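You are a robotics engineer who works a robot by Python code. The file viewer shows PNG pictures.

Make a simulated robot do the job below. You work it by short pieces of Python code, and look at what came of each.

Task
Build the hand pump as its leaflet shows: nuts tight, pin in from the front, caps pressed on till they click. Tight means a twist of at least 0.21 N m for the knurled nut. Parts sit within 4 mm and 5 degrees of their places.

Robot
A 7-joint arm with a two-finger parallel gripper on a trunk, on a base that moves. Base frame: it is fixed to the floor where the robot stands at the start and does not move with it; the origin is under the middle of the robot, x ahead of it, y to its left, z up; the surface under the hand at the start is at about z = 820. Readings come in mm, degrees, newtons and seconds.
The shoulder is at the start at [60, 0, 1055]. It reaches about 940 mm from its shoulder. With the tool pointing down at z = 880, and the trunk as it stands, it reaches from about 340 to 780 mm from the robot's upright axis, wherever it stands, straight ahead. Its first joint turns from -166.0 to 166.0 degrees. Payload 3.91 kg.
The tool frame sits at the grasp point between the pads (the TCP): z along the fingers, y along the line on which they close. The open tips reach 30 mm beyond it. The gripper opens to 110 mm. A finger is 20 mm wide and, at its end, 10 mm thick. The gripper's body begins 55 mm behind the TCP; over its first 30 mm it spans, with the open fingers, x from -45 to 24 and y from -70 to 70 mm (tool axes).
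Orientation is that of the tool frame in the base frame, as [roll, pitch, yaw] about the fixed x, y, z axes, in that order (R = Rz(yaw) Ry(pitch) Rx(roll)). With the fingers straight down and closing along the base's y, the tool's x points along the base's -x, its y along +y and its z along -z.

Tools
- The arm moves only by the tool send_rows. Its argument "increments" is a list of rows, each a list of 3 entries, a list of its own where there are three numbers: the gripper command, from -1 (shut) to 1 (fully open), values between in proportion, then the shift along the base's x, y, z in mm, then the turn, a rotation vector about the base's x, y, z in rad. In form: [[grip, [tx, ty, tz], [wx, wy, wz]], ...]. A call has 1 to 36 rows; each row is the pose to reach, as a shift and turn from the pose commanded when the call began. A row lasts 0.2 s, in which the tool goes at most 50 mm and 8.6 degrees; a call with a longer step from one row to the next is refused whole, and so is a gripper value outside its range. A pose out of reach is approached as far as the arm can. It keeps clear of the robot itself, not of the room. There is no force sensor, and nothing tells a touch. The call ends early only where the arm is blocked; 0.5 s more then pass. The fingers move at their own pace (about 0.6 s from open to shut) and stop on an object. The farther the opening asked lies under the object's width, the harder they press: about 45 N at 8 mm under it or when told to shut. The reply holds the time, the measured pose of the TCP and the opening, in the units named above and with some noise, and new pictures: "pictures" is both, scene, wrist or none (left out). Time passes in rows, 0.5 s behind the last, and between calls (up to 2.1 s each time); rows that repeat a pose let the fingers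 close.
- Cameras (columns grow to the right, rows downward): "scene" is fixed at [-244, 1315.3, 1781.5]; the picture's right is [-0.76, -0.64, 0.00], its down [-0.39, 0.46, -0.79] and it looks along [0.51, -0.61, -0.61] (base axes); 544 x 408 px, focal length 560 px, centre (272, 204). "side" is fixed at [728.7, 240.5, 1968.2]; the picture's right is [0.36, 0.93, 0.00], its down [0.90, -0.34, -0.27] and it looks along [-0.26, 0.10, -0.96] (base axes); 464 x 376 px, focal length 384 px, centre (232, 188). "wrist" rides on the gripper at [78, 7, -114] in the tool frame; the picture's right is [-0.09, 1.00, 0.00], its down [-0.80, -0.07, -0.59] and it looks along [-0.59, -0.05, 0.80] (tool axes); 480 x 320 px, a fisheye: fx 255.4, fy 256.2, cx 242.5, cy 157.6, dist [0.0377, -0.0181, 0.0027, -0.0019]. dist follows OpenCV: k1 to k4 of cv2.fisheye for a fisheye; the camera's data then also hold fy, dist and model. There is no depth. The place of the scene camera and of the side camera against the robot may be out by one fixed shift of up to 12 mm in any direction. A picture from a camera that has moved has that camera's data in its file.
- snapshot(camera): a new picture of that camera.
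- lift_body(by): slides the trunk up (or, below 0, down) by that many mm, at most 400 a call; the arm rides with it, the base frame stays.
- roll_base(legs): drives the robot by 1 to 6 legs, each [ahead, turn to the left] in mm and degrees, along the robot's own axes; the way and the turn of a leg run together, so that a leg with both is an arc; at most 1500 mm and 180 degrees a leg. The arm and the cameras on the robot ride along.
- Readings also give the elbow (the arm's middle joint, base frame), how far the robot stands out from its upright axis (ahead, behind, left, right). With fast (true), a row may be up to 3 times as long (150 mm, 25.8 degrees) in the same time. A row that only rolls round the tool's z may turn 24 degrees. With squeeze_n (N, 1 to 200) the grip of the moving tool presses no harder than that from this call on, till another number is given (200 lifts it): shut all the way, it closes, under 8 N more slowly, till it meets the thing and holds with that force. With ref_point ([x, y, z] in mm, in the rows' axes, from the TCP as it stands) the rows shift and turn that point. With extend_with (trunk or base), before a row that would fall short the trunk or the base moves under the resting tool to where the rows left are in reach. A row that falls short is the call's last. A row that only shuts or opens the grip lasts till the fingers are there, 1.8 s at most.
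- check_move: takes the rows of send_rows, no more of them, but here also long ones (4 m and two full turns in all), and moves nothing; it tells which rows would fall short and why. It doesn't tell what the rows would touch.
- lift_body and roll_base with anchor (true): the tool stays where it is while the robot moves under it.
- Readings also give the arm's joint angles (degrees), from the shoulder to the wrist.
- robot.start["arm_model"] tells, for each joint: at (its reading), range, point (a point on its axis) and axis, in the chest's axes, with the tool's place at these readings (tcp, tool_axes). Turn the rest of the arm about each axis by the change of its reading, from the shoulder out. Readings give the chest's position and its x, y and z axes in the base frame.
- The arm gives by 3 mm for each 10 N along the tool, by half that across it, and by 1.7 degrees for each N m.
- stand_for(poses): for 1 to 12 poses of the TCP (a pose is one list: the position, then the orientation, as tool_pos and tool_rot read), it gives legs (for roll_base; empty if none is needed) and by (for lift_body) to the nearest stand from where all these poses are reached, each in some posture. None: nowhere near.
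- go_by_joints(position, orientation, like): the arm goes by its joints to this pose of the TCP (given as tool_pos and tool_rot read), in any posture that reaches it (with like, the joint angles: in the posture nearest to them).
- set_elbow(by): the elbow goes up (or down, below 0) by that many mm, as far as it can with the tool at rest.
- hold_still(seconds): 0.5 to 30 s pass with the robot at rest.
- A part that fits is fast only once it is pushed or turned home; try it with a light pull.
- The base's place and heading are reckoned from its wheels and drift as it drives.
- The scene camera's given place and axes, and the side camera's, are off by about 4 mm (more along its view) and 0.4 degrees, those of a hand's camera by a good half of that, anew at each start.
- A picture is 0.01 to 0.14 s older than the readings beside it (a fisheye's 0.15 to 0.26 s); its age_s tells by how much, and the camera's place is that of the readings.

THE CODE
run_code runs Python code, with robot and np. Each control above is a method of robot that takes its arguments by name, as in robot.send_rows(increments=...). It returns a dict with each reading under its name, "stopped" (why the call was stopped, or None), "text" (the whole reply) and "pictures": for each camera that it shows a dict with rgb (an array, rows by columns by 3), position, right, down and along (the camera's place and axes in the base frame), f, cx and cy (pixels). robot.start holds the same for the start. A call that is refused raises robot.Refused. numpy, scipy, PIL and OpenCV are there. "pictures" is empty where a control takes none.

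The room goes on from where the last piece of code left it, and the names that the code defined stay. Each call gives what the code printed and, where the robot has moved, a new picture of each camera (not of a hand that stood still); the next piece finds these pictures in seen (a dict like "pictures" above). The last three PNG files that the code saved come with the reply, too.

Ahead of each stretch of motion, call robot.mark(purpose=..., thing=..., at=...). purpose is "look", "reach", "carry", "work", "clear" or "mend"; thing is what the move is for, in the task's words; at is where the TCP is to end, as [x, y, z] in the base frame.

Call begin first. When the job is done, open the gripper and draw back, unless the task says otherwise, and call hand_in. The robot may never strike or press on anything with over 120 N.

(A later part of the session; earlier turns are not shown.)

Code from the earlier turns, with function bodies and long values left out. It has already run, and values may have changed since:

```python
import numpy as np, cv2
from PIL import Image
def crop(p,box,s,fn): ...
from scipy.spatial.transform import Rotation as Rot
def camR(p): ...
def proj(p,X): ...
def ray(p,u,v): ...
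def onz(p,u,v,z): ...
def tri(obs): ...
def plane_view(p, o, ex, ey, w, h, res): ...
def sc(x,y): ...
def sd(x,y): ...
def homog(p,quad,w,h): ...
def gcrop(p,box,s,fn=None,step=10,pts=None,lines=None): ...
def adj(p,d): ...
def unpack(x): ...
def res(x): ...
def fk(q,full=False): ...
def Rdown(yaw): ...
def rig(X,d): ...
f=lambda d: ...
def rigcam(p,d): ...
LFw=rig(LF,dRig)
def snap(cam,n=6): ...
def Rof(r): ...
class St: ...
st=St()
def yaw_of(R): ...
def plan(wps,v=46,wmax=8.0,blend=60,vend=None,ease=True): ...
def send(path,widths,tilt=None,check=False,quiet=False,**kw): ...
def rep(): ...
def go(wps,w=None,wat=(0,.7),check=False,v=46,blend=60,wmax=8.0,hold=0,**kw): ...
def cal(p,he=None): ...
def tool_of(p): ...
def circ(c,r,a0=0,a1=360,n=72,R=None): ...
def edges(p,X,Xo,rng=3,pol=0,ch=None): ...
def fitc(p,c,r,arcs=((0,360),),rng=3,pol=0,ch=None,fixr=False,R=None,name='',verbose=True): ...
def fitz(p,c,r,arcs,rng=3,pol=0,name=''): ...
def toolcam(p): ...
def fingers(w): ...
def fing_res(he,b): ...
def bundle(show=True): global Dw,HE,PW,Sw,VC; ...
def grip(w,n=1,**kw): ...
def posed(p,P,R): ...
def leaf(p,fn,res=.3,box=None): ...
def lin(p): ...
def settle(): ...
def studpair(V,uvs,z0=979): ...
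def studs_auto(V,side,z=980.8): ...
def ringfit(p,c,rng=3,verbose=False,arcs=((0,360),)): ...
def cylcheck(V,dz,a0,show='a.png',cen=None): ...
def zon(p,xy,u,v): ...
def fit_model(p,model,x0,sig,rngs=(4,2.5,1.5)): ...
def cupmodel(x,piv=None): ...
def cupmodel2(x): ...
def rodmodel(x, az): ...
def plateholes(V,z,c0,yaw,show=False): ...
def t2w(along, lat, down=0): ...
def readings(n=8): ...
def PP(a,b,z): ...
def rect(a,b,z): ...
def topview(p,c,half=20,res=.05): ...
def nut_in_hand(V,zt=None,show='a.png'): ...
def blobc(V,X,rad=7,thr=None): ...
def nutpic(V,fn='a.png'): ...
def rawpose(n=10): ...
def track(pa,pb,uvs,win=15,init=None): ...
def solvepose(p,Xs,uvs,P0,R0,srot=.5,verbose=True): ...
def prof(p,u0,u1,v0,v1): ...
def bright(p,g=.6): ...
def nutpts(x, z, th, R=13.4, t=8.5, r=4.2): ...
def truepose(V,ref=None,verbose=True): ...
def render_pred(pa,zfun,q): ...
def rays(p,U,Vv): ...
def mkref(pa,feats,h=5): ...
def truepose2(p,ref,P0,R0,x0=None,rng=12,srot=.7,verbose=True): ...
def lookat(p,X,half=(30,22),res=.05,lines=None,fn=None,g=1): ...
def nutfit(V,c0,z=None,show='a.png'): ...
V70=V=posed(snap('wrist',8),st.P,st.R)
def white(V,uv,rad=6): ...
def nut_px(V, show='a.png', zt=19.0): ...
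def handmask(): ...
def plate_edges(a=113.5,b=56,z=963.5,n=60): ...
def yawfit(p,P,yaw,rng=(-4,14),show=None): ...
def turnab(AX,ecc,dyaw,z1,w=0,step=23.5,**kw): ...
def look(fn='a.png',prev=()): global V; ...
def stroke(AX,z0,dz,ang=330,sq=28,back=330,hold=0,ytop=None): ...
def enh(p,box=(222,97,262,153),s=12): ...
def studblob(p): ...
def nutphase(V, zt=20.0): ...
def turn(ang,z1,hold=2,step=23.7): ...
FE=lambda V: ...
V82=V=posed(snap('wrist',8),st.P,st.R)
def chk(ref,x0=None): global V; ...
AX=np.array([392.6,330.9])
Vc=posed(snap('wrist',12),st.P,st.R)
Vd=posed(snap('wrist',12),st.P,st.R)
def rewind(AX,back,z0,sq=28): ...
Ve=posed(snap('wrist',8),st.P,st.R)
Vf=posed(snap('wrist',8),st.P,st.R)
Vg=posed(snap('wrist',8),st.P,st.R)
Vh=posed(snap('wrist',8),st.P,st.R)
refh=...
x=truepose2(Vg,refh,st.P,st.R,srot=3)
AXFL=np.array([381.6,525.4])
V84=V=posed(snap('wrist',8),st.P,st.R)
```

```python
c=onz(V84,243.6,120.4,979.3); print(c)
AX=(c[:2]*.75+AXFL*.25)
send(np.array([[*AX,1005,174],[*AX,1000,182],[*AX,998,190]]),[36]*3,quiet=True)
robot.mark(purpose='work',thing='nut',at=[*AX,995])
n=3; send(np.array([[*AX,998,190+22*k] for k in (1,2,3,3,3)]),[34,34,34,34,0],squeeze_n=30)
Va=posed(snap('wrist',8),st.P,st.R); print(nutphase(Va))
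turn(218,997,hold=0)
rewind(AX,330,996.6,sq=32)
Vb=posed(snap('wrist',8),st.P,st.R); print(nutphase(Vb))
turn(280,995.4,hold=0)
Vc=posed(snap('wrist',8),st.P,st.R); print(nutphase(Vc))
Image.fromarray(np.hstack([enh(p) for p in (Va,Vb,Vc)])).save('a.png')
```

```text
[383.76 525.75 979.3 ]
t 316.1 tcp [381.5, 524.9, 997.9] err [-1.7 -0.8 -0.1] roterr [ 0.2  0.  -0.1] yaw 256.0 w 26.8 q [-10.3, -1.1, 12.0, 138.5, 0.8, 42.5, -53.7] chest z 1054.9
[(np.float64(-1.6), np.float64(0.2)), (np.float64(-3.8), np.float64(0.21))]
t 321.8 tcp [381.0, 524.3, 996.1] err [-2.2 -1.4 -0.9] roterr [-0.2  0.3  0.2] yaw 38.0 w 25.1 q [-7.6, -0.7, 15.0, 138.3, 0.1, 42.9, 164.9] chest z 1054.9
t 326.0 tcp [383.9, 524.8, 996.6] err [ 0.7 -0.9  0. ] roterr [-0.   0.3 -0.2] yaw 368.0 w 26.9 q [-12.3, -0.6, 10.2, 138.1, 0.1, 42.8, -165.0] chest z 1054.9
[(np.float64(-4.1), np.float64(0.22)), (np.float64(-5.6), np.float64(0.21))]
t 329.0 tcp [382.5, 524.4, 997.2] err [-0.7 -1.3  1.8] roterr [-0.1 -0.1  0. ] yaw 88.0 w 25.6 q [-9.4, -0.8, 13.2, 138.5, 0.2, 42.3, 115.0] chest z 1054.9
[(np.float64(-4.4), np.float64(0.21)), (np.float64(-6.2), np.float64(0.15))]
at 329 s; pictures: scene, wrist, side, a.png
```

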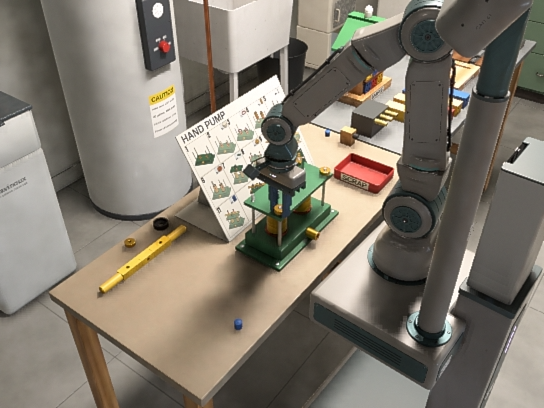

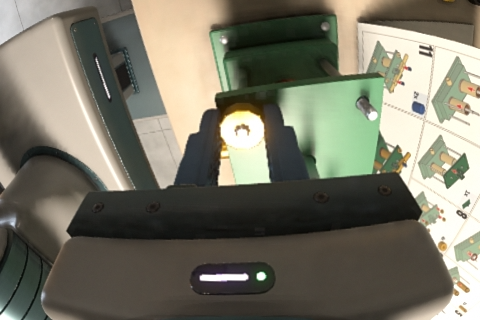

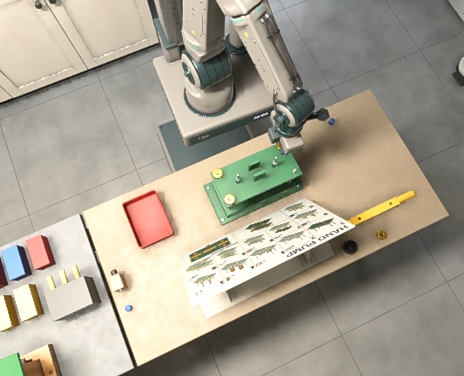

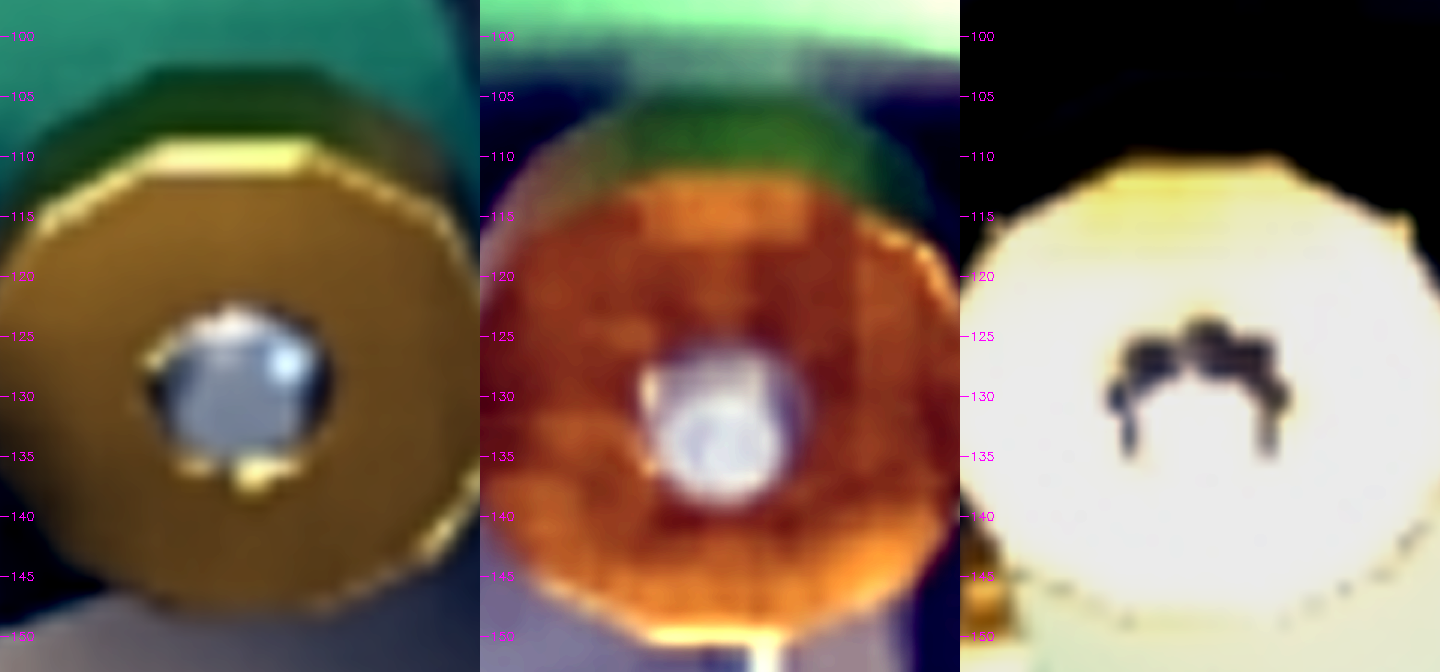

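```python
def snug(step=14,maxn=5,base=-0.1,need=0.75,sq=35):
    for k in range(maxn):
        o=send(np.array([[*st.P,st.yaw-step*f] for f in (.4,.75,1)]),[0]*3,squeeze_n=sq)
        lag=np.degrees(Rot.from_matrix(Rof(o)@st.R.T).as_rotvec())[2]-base
        Vx=posed(snap('wrist',4),st.P,st.R); print('  lag',round(lag,2),'phase',nutphase(Vx))
        if lag>=need: return True,Vx
    return False,Vx
ok,Vx=snug(maxn=4); print(ok)
Image.fromarray(np.hstack([enh(p) for p in (Vc,Vx)])).save('a.png')
```

```text
t 330.2 tcp [382.5, 524.4, 997.2] err [-0.7 -1.3  1.8] roterr [-0.3  0.1  0.3] yaw 74.0 w 25.3 q [-9.3, -0.7, 13.3, 138.4, 0.0, 42.5, 128.7] chest z 1054.9
  lag 0.4 phase [(np.float64(-4.9), np.float64(0.13)), (np.float64(-6.9), np.float64(0.13))]
t 331.1 tcp [382.6, 524.4, 997.2] err [-0.6 -1.3  1.8] roterr [-0.2  0.3  0.7] yaw 60.0 w 25.3 q [-9.1, -0.7, 13.4, 138.4, 0.1, 42.6, 142.3] chest z 1054.9
  lag 0.8 phase [(np.float64(-7.4), np.float64(0.08)), (np.float64(-4.1), np.float64(0.11))]
True
at 331 s; pictures: scene, wrist, side, a.png
```

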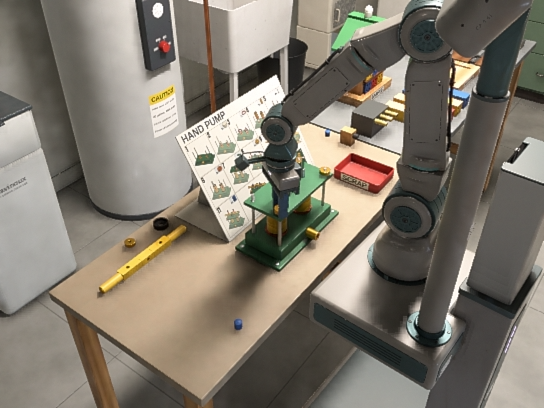

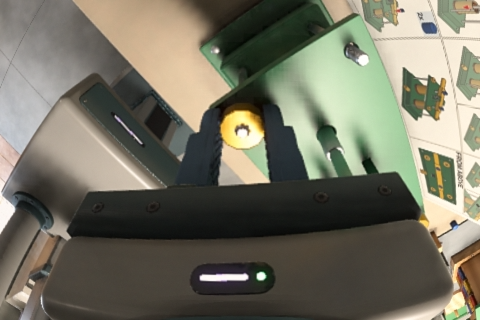

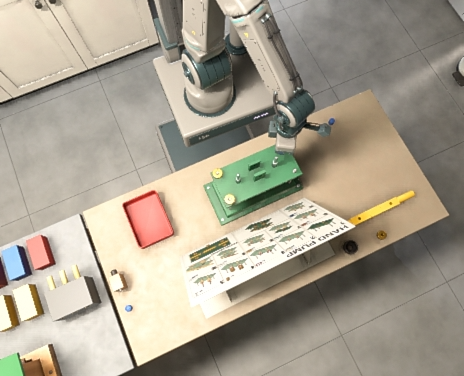

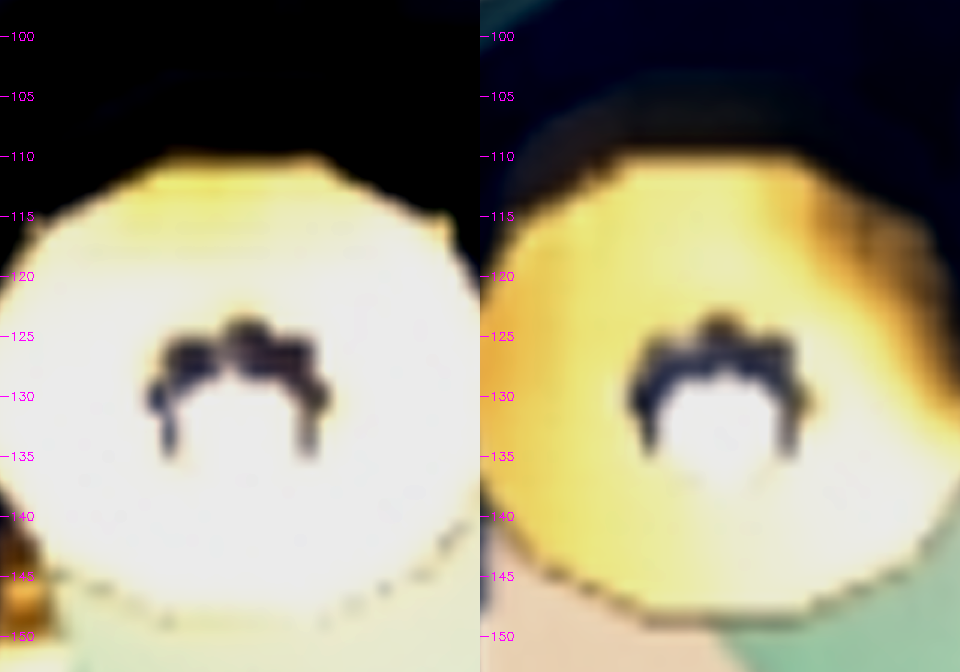

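```python
ok,Vx=snug(step=10,maxn=1)
robot.mark(purpose='clear',thing='nut',at=[*AX,1050])
grip(38,n=1)
S=snap('scene',10); D=snap('side',10)
im=plane_view(D,np.array([560,900,835.]),np.array([1.,0,0]),np.array([0,-1.,0]),240,360,.4).copy()
for xx in range(580,800,20): cv2.putText(im,str(xx),(int((xx-560)/.4)-12,12),0,.4,(255,0,255),1); cv2.line(im,(int((xx-560)/.4),14),(int((xx-560)/.4),22),(255,0,255))
for yy in range(560,900,20): cv2.putText(im,str(yy),(12,int((900-yy)/.4)+4),0,.4,(255,0,255),1); cv2.line(im,(0,int((900-yy)/.4)),(8,int((900-yy)/.4)),(255,0,255))
Image.fromarray(im).save('a.png'); print(np.round(LFw))
```

```text
t 332.0 tcp [382.6, 524.4, 997.2] err [-0.6 -1.3  1.8] roterr [-0.2  0.3  0.7] yaw 50.0 w 25.6 q [-9.1, -0.5, 13.5, 138.3, 0.2, 42.7, 152.2] chest z 1054.3
  lag 0.8 phase [(np.float64(-10.5), np.float64(0.17)), (np.float64(-6.3), np.float64(0.16))]
t 332.5 tcp [383.3, 525.3, 997.1] err [ 0.1 -0.4  1.7] roterr [-0.2  0.3 -0.4] yaw 50.0 w 38.4 q [-9.1, -0.6, 13.5, 138.3, 0.2, 42.5, 153.3] chest z 1055.0
[[ 667.  573. 1082.]
 [ 695.  152. 1083.]
 [ 541.  150.  825.]
 [ 516.  564.  822.]]
at 333 s; pictures: scene, wrist, side, a.png
```

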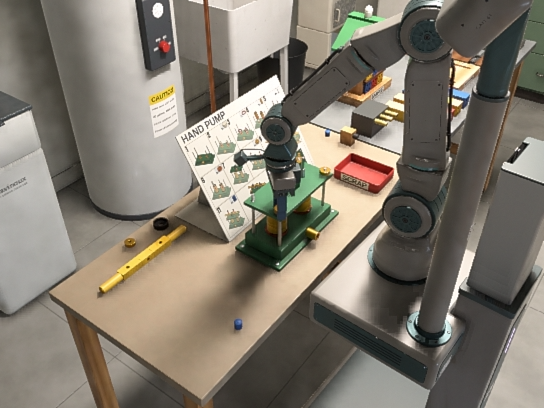

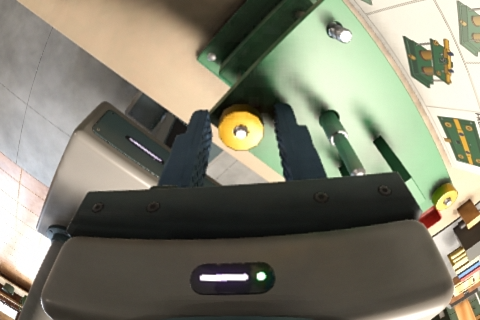

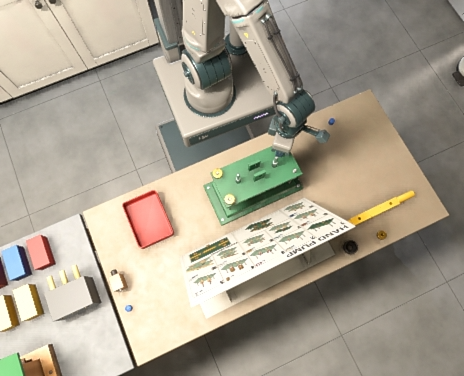

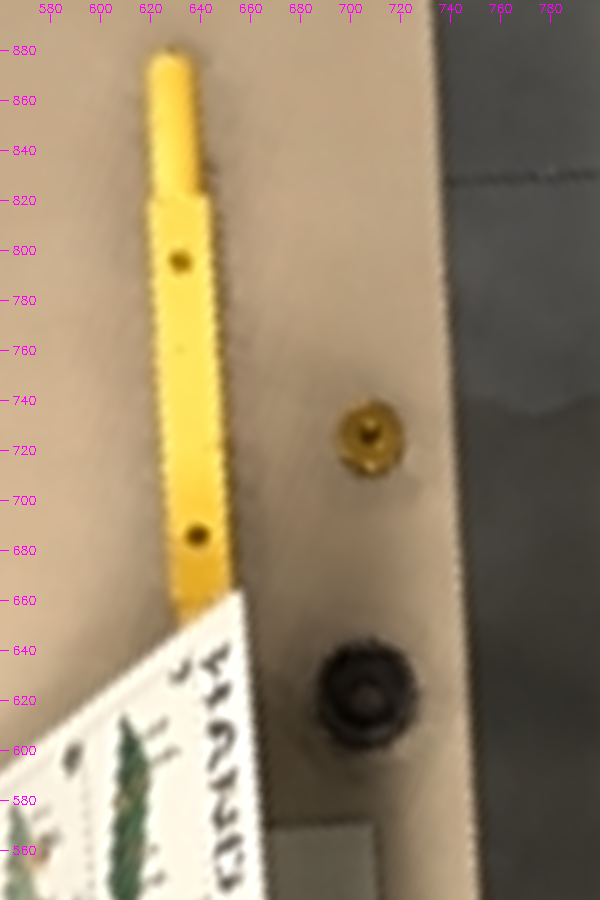

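```python
robot.mark(purpose='reach',thing='nut',at=[707.5,728,853])
wps=[((386,532,1060),62),((490,700,1040),105),((700,729,965),165),((707.5,728,900),178)]
o=go(wps,w=38,hold=3,wmax=8.4,blend=[40,90,50])
V85=V=posed(snap('wrist',8),st.P,st.R)
c4,flat=nutfit(V,(707.5,728))
gcrop(V,(0,0,480,320),2.5,'b.png',step=40)
```

```text
t 337.3 tcp [705.6, 727.1, 902.9] err [-1.9 -0.9  2.9] roterr [ 0.1 -0.1 -0.5] yaw 178.0 w 38.4 q [-14.0, 61.2, 30.6, 57.6, -28.8, 67.5, 44.6] chest z 1055.4
hole c [707.99 730.11 833.9 ] r 4.19 n 73 med 0.06
R 13.35 off [-0.57  0.17] amp 0.11 flat normal mod 30 24.5
at 337 s; pictures: scene, wrist, side, a.png, b.png
```

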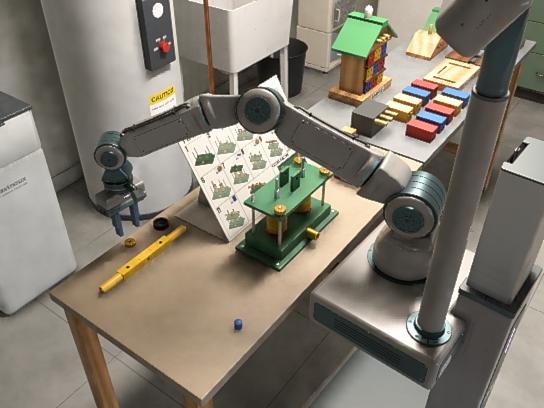

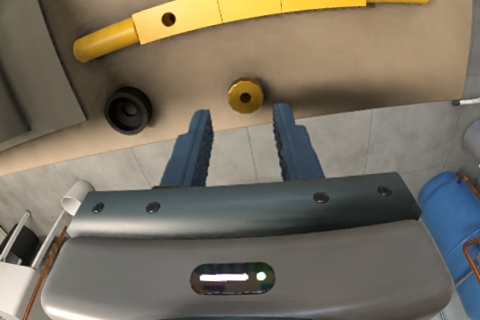

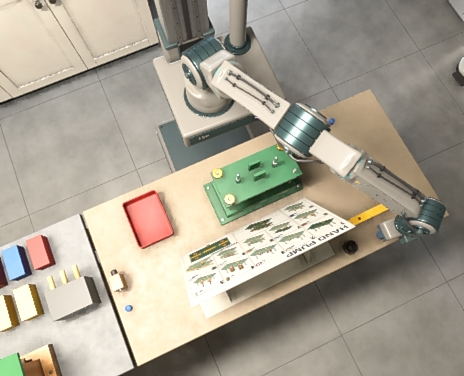

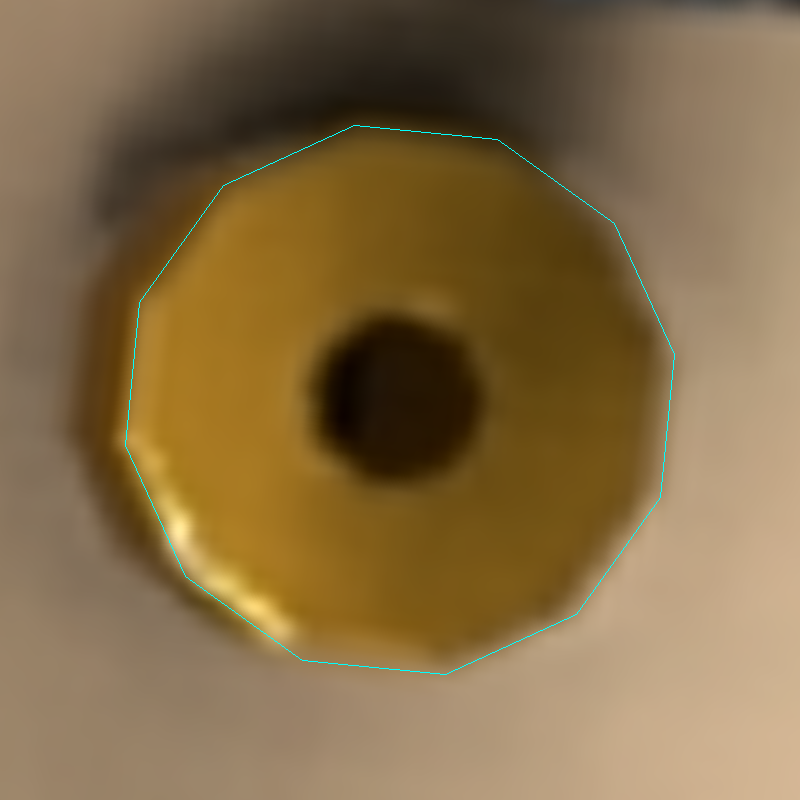

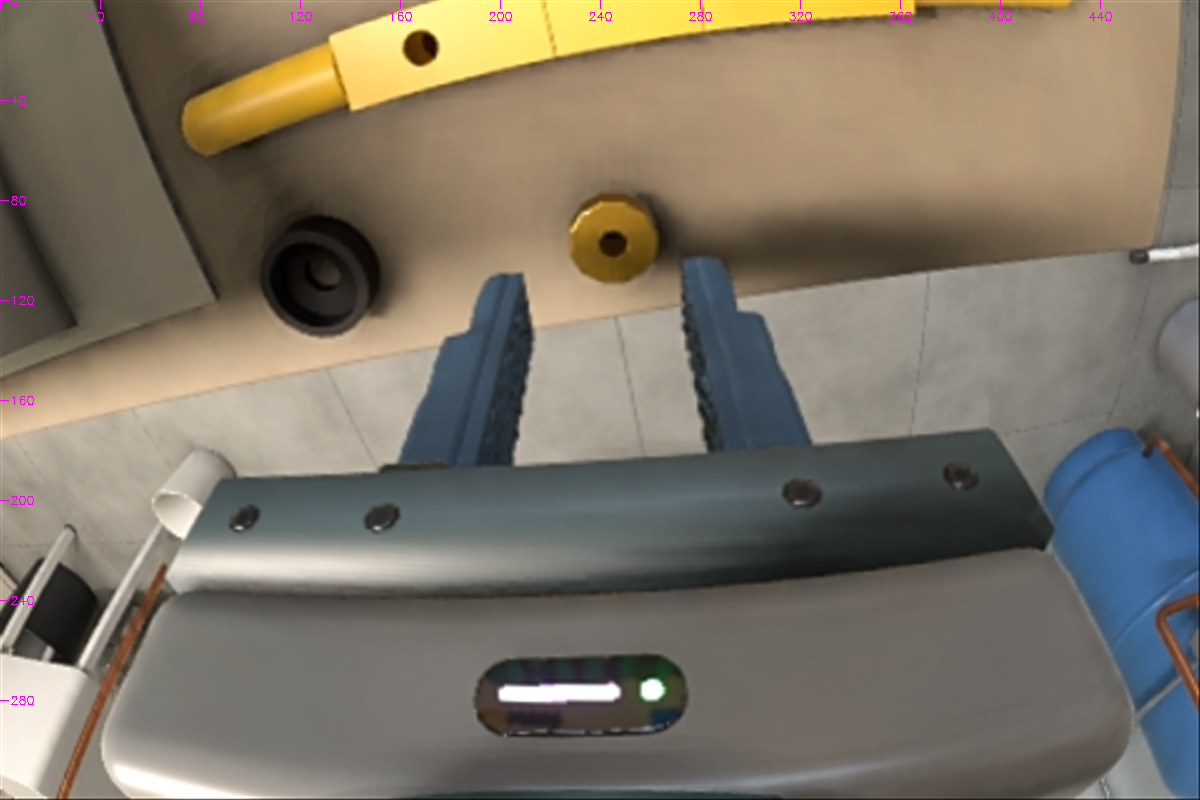

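```python
P=np.array([708.0,730.1])
go([((*P,853.0),204.5)],w=36,wat=(0,1),v=18,hold=3)
V86=V=posed(snap('wrist',8),st.P,st.R)
t1,t2=nut_px(V,zt=20.3); h,r=fitc(V,t2w(*t1),4.15,rng=3); print(st.R.T@(h-st.P))
def nutsize(V,zt=20.3):
    c0=t2w(0,0,zt); yw=st.yaw
    return fitc(V,t2w(*nut_px(V,show=None,zt=zt)[0]),13.55,arcs=((yw+75,yw+285),))
for p,z in ((V82,853.5),(V70,853.2)): pass
nutsize(V)
```

```text
t 339.1 tcp [706.6, 730.8, 852.7] err [-1.4  0.7 -0.3] roterr [ 0.2  0.1 -0.6] yaw 204.5 w 36.4 q [-12.5, 66.8, 35.3, 57.2, -35.7, 65.3, 21.2] chest z 1056.2
far edge [ 0.45 -1.01 20.3 ] near bottom edge [ 0.31 -1.04 29.8 ]
 c [708.   728.86 832.7 ] r 4.06 n 73 med 0.12
[ 0.52 -1.13 20.3 ]
far edge [ 0.45 -1.01 20.3 ] near bottom edge [ 0.31 -1.04 29.8 ]
 c [708.03 728.89 832.7 ] r 13.59 n 43 med 0.2
at 339 s; pictures: scene, wrist, side, a.png
```

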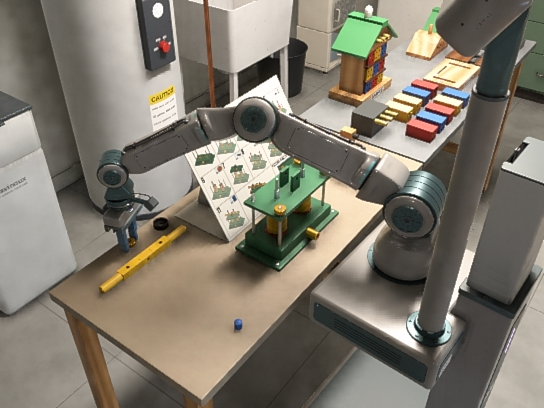

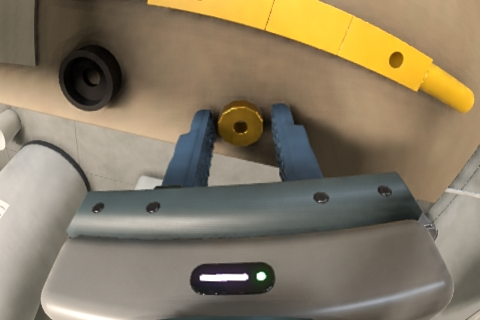

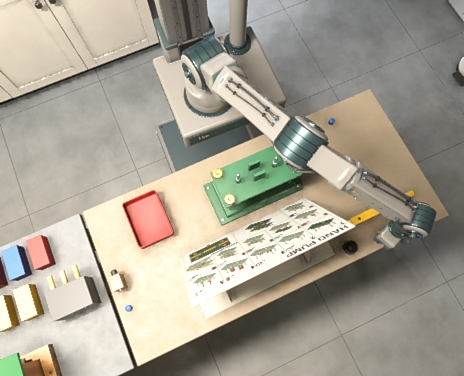

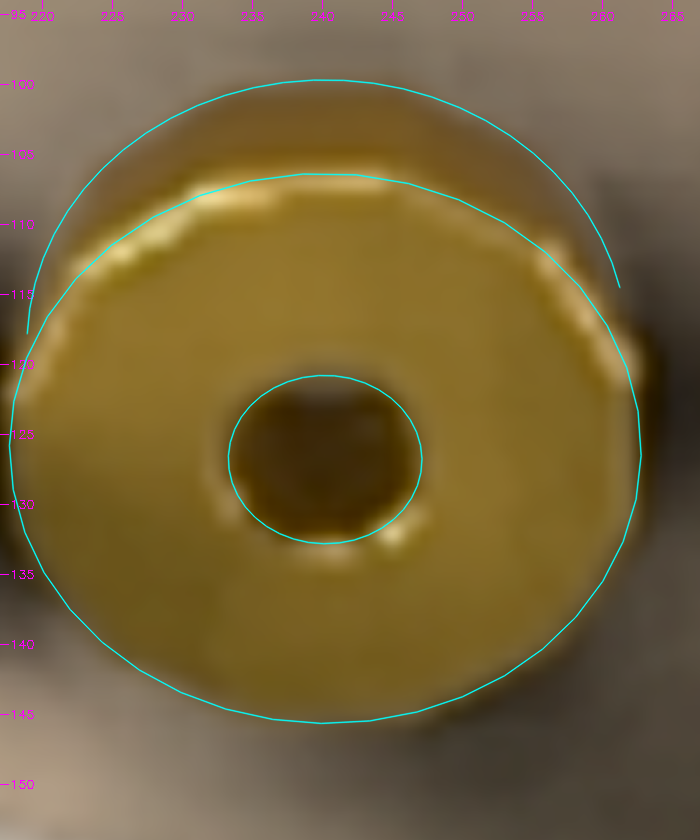

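```python
Pn=t2w(0.2,-1.05,0)
send(np.array([[*Pn[:2],853.0,204.5]]*2),[33,0],squeeze_n=35)
BL=np.array([462.3,529.2,980.8]); yw=338.
robot.mark(purpose='carry',thing='nut',at=[*BL[:2],1000])
wps=[((700,730,950),216),((500,690,1060),290),((464,540,1064),334),((*BL[:2],1050),yw)]
o=go(wps,hold=3,wmax=8.4,blend=[50,80,30])
V87=V=posed(snap('wrist',8),st.P,st.R)
t1,t2=nut_px(V,zt=20.3,show=None)
c=proj(V,BL)
gcrop(V,(c[0]-14,c[1]-18,c[0]+14,c[1]+12),28,'a.png',step=2)
gcrop(V,(0,0,480,200),2.8,'b.png',step=40,pts=[PP(98,40,980.8),PP(98,-40,980.8),PP(-98,-40,980.8),PP(-98,40,980.8),PP(55,0,1020.5),PP(-55,0,1020.5)])
```

```text
t 340.0 tcp [706.9, 728.8, 853.6] err [-1.4 -0.3  0.6] roterr [ 0.2  0.1 -0.6] yaw 204.5 w 25.3 q [-12.3, 66.8, 35.3, 57.2, -35.6, 65.3, 21.0] chest z 1056.2
t 344.3 tcp [462.1, 527.3, 1051.0] err [-0.2 -1.9  1. ] roterr [-0.   0.2 -0.3] yaw 338.0 w 25.3 q [53.8, 37.8, 95.2, 121.4, -40.6, 68.8, -96.9] chest z 1054.8
far edge [ 0.29  0.02 20.3 ] near bottom edge [-0.04 -0.28 29.8 ]
at 344 s; pictures: scene, wrist, side, a.png, b.png
```

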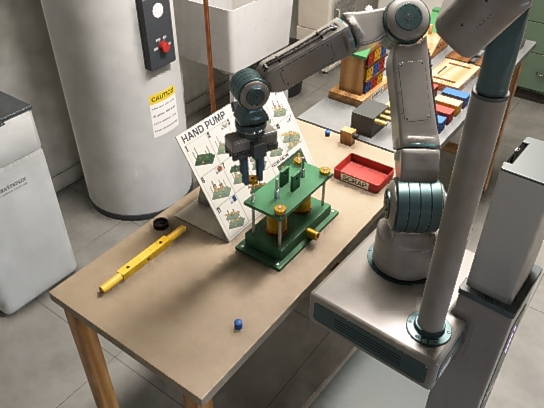

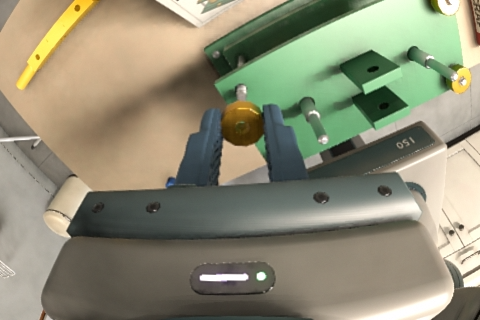

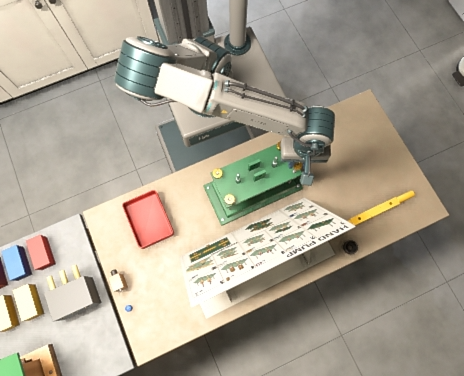

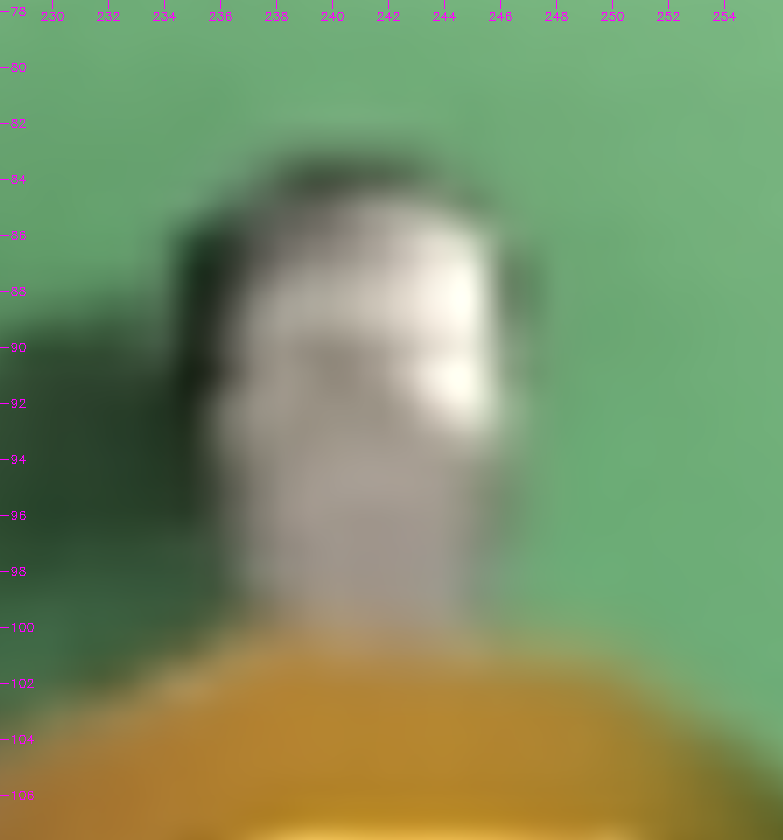

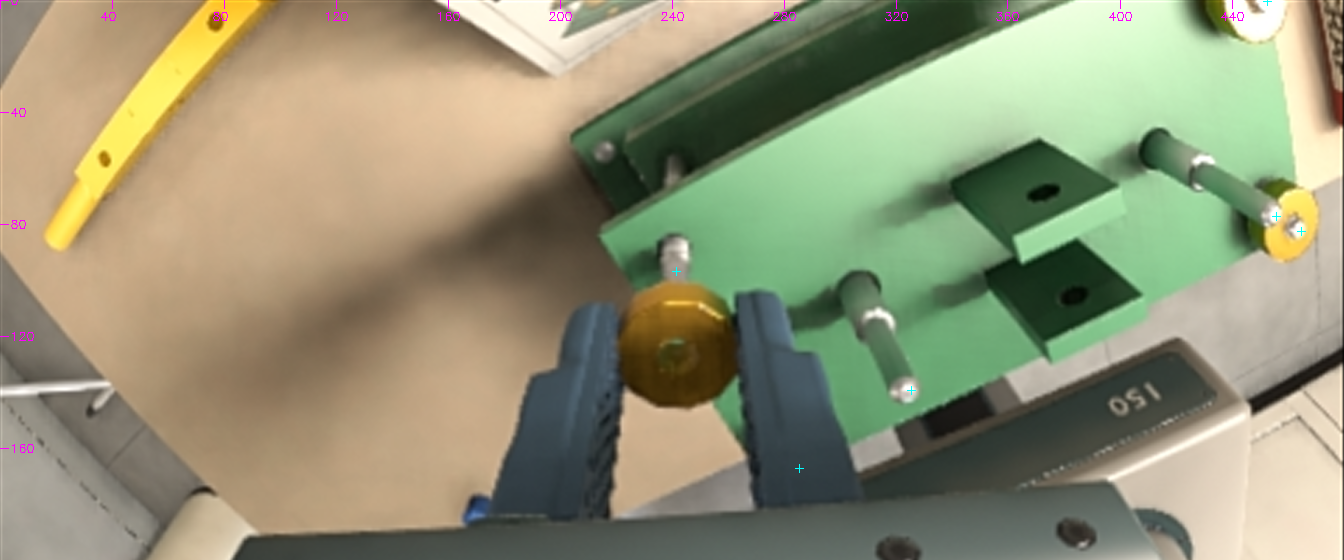

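```python
for z in (979.8,980.8,981.8,982.8):
    a=onz(V,241.4,97.3,z); b=onz(V,462.8,81.5,z); print(z,a.round(2),b.round(2),np.linalg.norm(a-b).round(2))
f1=fitc(V,onz(V,240.5,58.5,863.8),4,fixr=True,arcs=((yw-70,yw+70),))[0]
NT=np.array([-0.3,0.0,20.3]); ST=onz(V,241.4,97.3,981.0); print(ST)
ref87=mkref(V87,[((215.5,54),830.7),((204,48),829),((214.5,84.5),963),((240.5,86),963),((324,139),1020.5),((455,77),1020.5),((340,68),963),((372,50),963),((362,84),1011),((399,67),1011),((353,98),963),((407,105),1011),((375,119),1011),((37,57),838.5),((21,86),832),((199,25),822),((306,99),963),((413,49),963)])
Pt=ST-st.R@NT*[1,1,0]; print(Pt)
send(np.array([[*Pt[:2],z,yw] for z in (1040,1029,1022,1020,1020,1020)]),[0]*6)
x,d=chk(ref87); print(st.last['elbow'])
```

```text
979.8 [460.91 530.55 979.8 ] [394.39 331.66 979.8 ] 209.72
980.8 [461.29 530.35 980.8 ] [395.13 332.54 980.8 ] 208.58
981.8 [461.67 530.15 981.8 ] [395.88 333.43 981.8 ] 207.43
982.8 [462.05 529.95 982.8 ] [396.62 334.31 982.8 ] 206.29
 c [461.96 532.53 863.8 ] r 4 n 29 med 0.25
[461.36 530.31 981.  ]
[461.64 530.2  981.  ]
t 345.8 tcp [461.7, 529.8, 1020.1] err [ 0.1 -0.4  0.1] roterr [-0.   0.2 -0.4] yaw 338.0 w 25.3 q [51.0, 39.4, 91.2, 124.2, -44.1, 65.1, -94.2] chest z 1055.2
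true-cmd [-0.36  0.12 -0.7 ] rot [-0.06 -0.02 -0.05] true [ 461.28  530.32 1019.3 ] res [0.4 0.1 0.4 0.1 0.3 0.4 0.4 0.3 0.1 0.1 0.  0.2 0.2 0.1 0.2]
nut bottom - stud [-0.35  0.09  4.  ]
far edge [ 0.33 -0.08 20.3 ] near bottom edge [ 0.19 -0.16 29.8 ]
[293.3, 244.7, 1349.8]
at 346 s; pictures: scene, wrist, side, a.png
```

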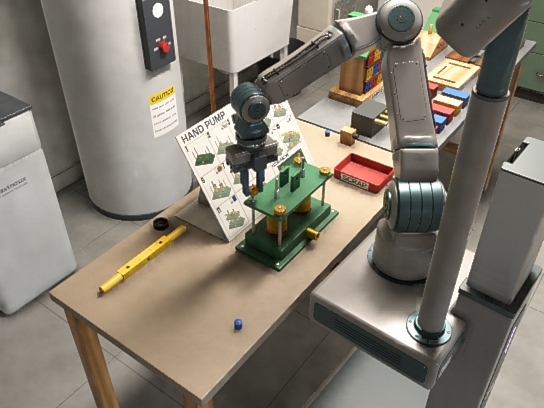

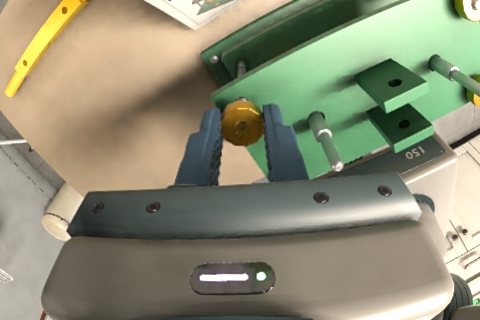

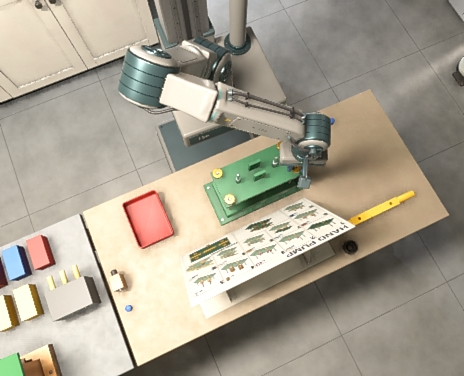

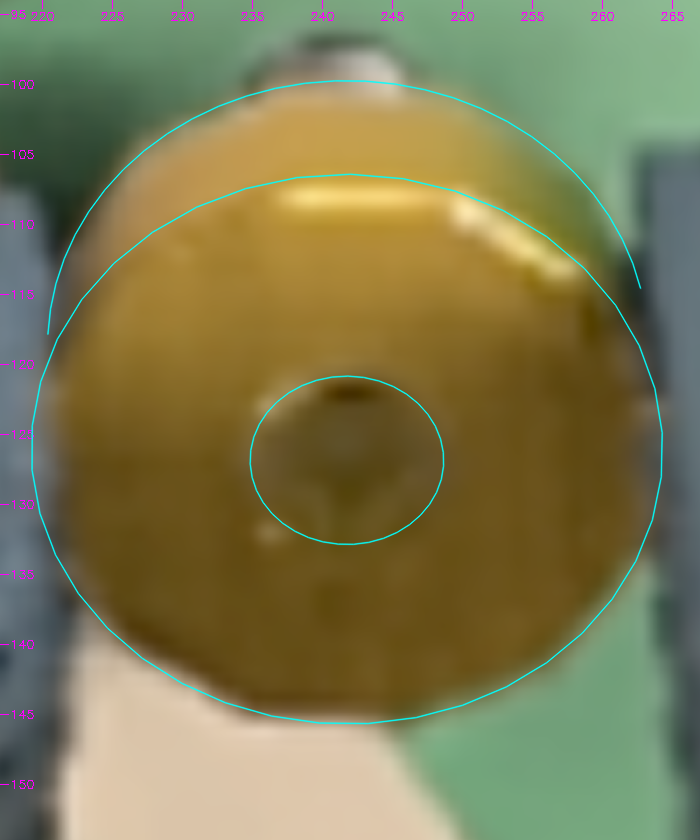

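```python
Pt=Pt-[d[0]*.7,d[1],0]
send(np.array([[*Pt[:2],z,yw] for z in (1017,1015,1013.2,1011.5,1011.5,1011.5)]),[0]*6)
x,d=chk(ref87)
```

```text
t 347.1 tcp [461.2, 528.2, 1011.6] err [-0.7 -1.9  0.1] roterr [ 0.   0.1 -0.6] yaw 338.0 w 25.3 q [50.2, 39.5, 89.9, 125.0, -45.1, 63.8, -93.4] chest z 1055.2
true-cmd [-0.12  0.48 -0.36] rot [-0.13 -0.16 -0.07] true [ 461.77  530.59 1011.14] res [0.1 0.2 0.1 0.4 0.6 0.6 0.2 0.  0.1 0.1 0.1 0.2 0.1 0.1]
nut bottom - stud [ 0.23  0.32 -4.16]
far edge [ 0.26  0.06 20.3 ] near bottom edge [ 0.15 -0.19 29.8 ]
at 347 s; pictures: scene, wrist, side, a.png
```

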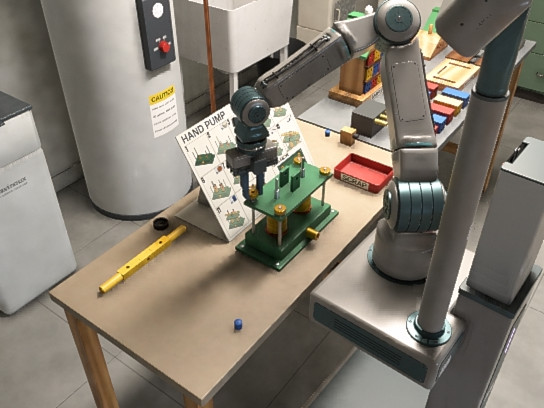

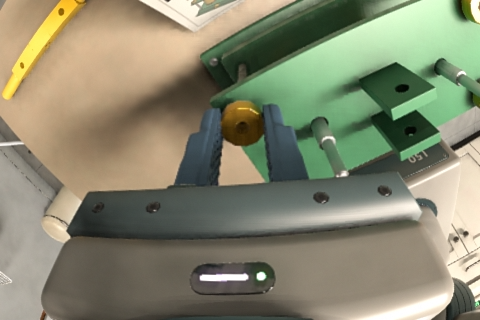

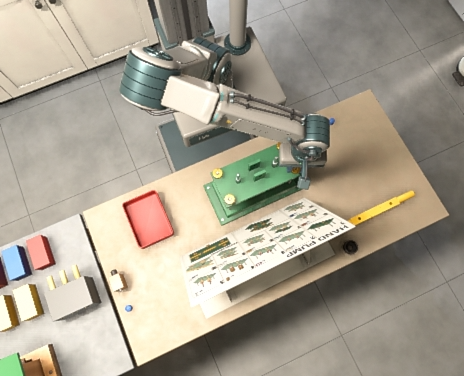

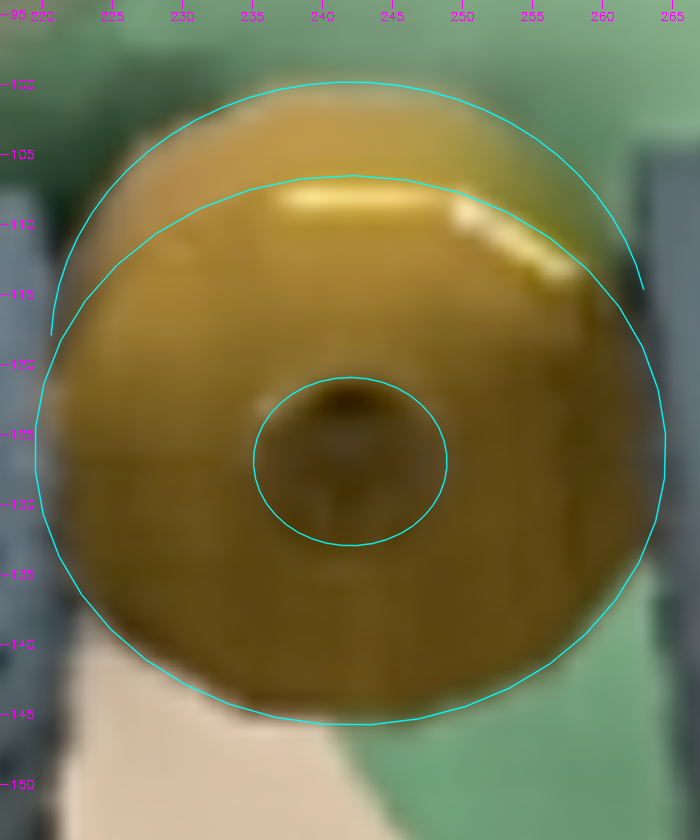

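```python
AX=Pt[:2]+[0.1,0.3]
o=send(np.array([[*AX,z,yw] for z in (1007,1003,1000.5,999.3)]),[0]*4)
err=np.array(o['tool_pos'])-st.P
if err[2]<7:
    robot.mark(purpose='work',thing='nut',at=[*AX,995])
    o=turn(250,998.6,hold=0); print(o['text'])
Vb=posed(snap('wrist',8),st.P,st.R)
print(nutphase(Vb))
Image.fromarray(np.hstack([enh(p) for p in (V,Vb)])).save('a.png')
```

```text
t 348.0 tcp [462.6, 529.0, 1003.9] err [ 0.6 -1.4  4.6] roterr [ 0.   0.  -0.6] yaw 338.0 w 25.3 q [49.3, 39.8, 88.4, 125.5, -46.1, 62.7, -92.8] chest z 1054.6
t 350.6 tcp [461.9, 528.7, 1002.5] err [-0.1 -1.7  3.9] roterr [-0.4 -0.1  0.2] yaw 88.0 w 25.2 q [13.9, 10.4, 35.6, 125.6, -9.0, 46.3, 119.8] chest z 1054.0
t: 350.6
tool_pos: [461.9, 528.7, 1002.5]
tool_rot: [179.9, 0.4, 88.2]
gripper_width: 25.2
joint angles: [13.9, 10.4, 35.6, 125.6, -9.0, 46.3, 119.8]
elbow: [210.2, 406.2, 1423.5]
joints allow a turn about the tool's z of: [50.0, -350.0]
trunk travel left (down, up): [-500.0, 110.0]
robot x, y, heading: [51.2, 407.2, 0.5]
stands out: [470.0, 252.0, 265.0, 258.0]
chest position: [50.1, 408.3, 1054.0]
chest axes: [[1.0, 0.0082, 0.0], [-0.0082, 1.0, 0.0001], [0.0, -0.0001, 1.0]]
[(np.float64(-5.9), np.float64(0.33)), (np.float64(-8.1), np.float64(0.14))]
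at 351 s; pictures: scene, wrist, side, a.png
```

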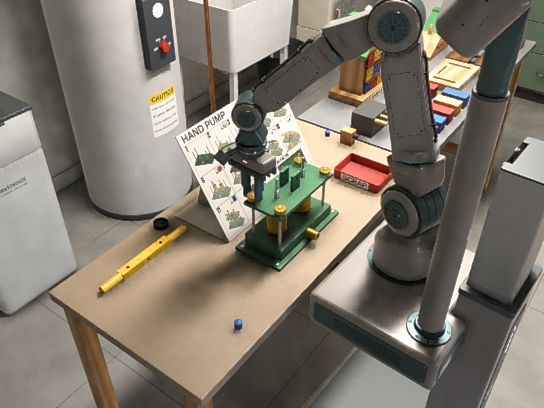

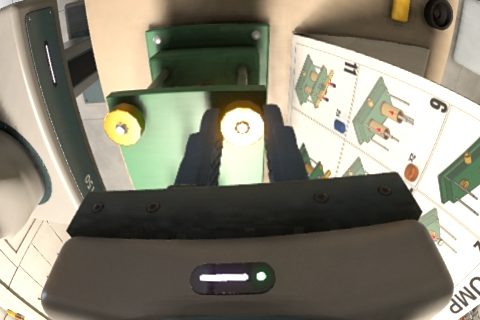

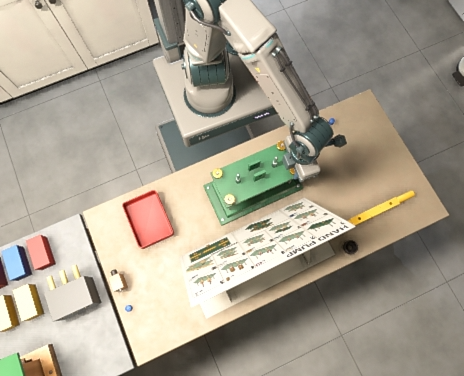

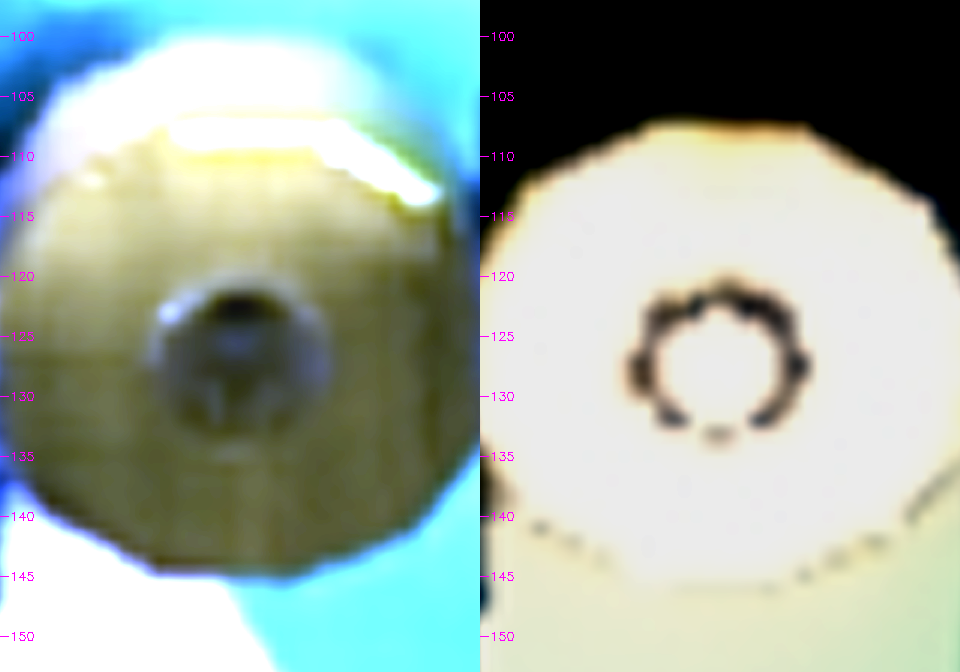

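```python
rewind(AX,270,999.5,sq=32); turn(320,998.2,hold=0)
rewind(AX,330,998.0,sq=32); turn(330,996.7,hold=0)
rewind(AX,330,996.7,sq=32)
Vb=posed(snap('wrist',8),st.P,st.R); print(nutphase(Vb))
turn(240,995.8,hold=0)
Vc=posed(snap('wrist',8),st.P,st.R); print(nutphase(Vc))
Image.fromarray(np.hstack([enh(p) for p in (Vb,Vc)])).save('a.png')
```

```text
t 355.0 tcp [460.5, 528.4, 1000.9] err [-1.5 -2.   1.4] roterr [-0.3  0.2 -0.2] yaw 358.0 w 25.3 q [49.0, 43.4, 90.2, 125.7, -49.1, 65.5, -110.0] chest z 1054.0
t 358.2 tcp [459.7, 527.8, 999.4] err [-2.3 -2.6  1.2] roterr [-0.5  0.1 -0.3] yaw 38.0 w 25.3 q [5.7, 9.9, 26.4, 125.8, -6.8, 45.8, 168.0] chest z 1053.8
t 362.4 tcp [461.5, 528.6, 997.2] err [-0.5 -1.8 -0.8] roterr [-0.4 -0.1 -0.2] yaw 368.0 w 26.9 q [48.8, 45.9, 91.4, 126.0, -51.7, 67.1, -117.8] chest z 1053.6
t 365.8 tcp [462.6, 528.2, 997.0] err [ 0.6 -2.2  0.3] roterr [-0.3  0.3 -0.7] yaw 38.0 w 25.4 q [4.0, 10.3, 24.5, 125.7, -6.1, 45.4, 167.8] chest z 1054.2
t 370.4 tcp [461.6, 529.1, 996.6] err [-0.4 -1.3 -0.1] roterr [-0.1  0.1  0. ] yaw 368.0 w 26.9 q [49.0, 45.6, 91.0, 126.1, -51.2, 66.4, -118.5] chest z 1053.9
[(np.float64(7.6), np.float64(0.14)), (np.float64(7.9), np.float64(0.14))]
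t 373.3 tcp [460.5, 528.2, 995.9] err [-1.5 -2.2  0.1] roterr [-0.2 -0.3 -0.1] yaw 128.0 w 25.8 q [18.6, 11.8, 41.0, 126.2, -11.2, 45.2, 82.2] chest z 1053.7
[(np.float64(13.4), np.float64(0.13)), (np.float64(-10.8), np.float64(0.17))]
at 373 s; pictures: scene, wrist, side, a.png
```

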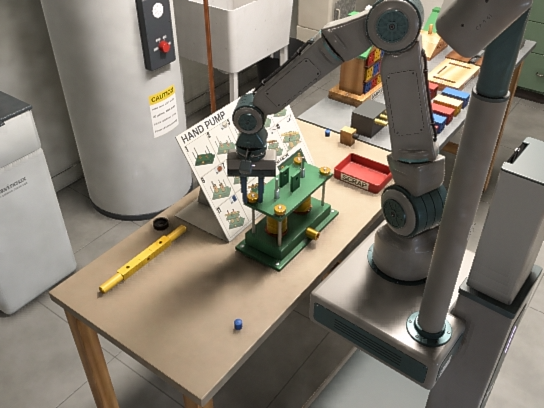

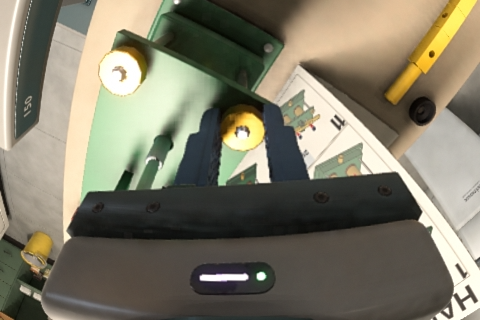

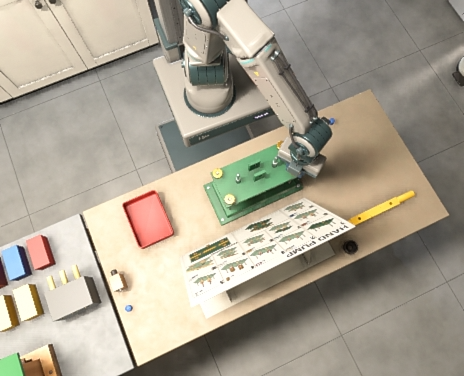

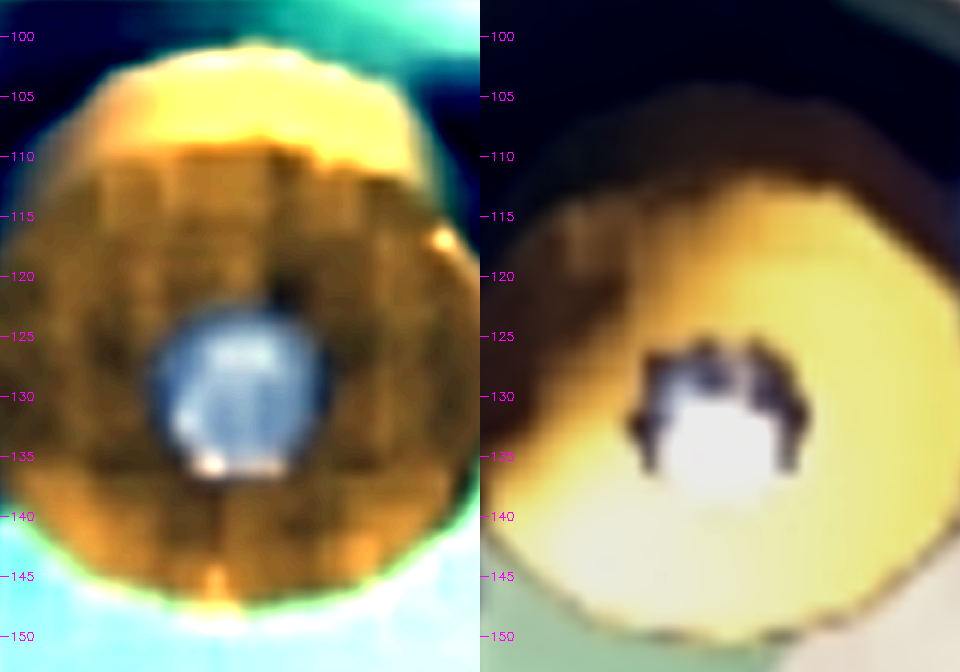

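```python
ok,Vx=snug(step=15,maxn=5,base=-0.15,need=0.8,sq=40); print(ok)
Image.fromarray(np.hstack([enh(p) for p in (Vc,Vx)])).save('a.png')
```

```text
t 374.4 tcp [461.2, 529.7, 996.3] err [-0.8 -0.7  0.5] roterr [-0.3 -0.1  0.7] yaw 113.0 w 26.6 q [15.9, 11.5, 38.1, 126.0, -10.3, 45.4, 95.7] chest z 1053.7
  lag 0.85 phase [(np.float64(-8.6), np.float64(0.04)), (np.float64(-2.9), np.float64(0.06))]
True
at 374 s; pictures: scene, wrist, side, a.png
```

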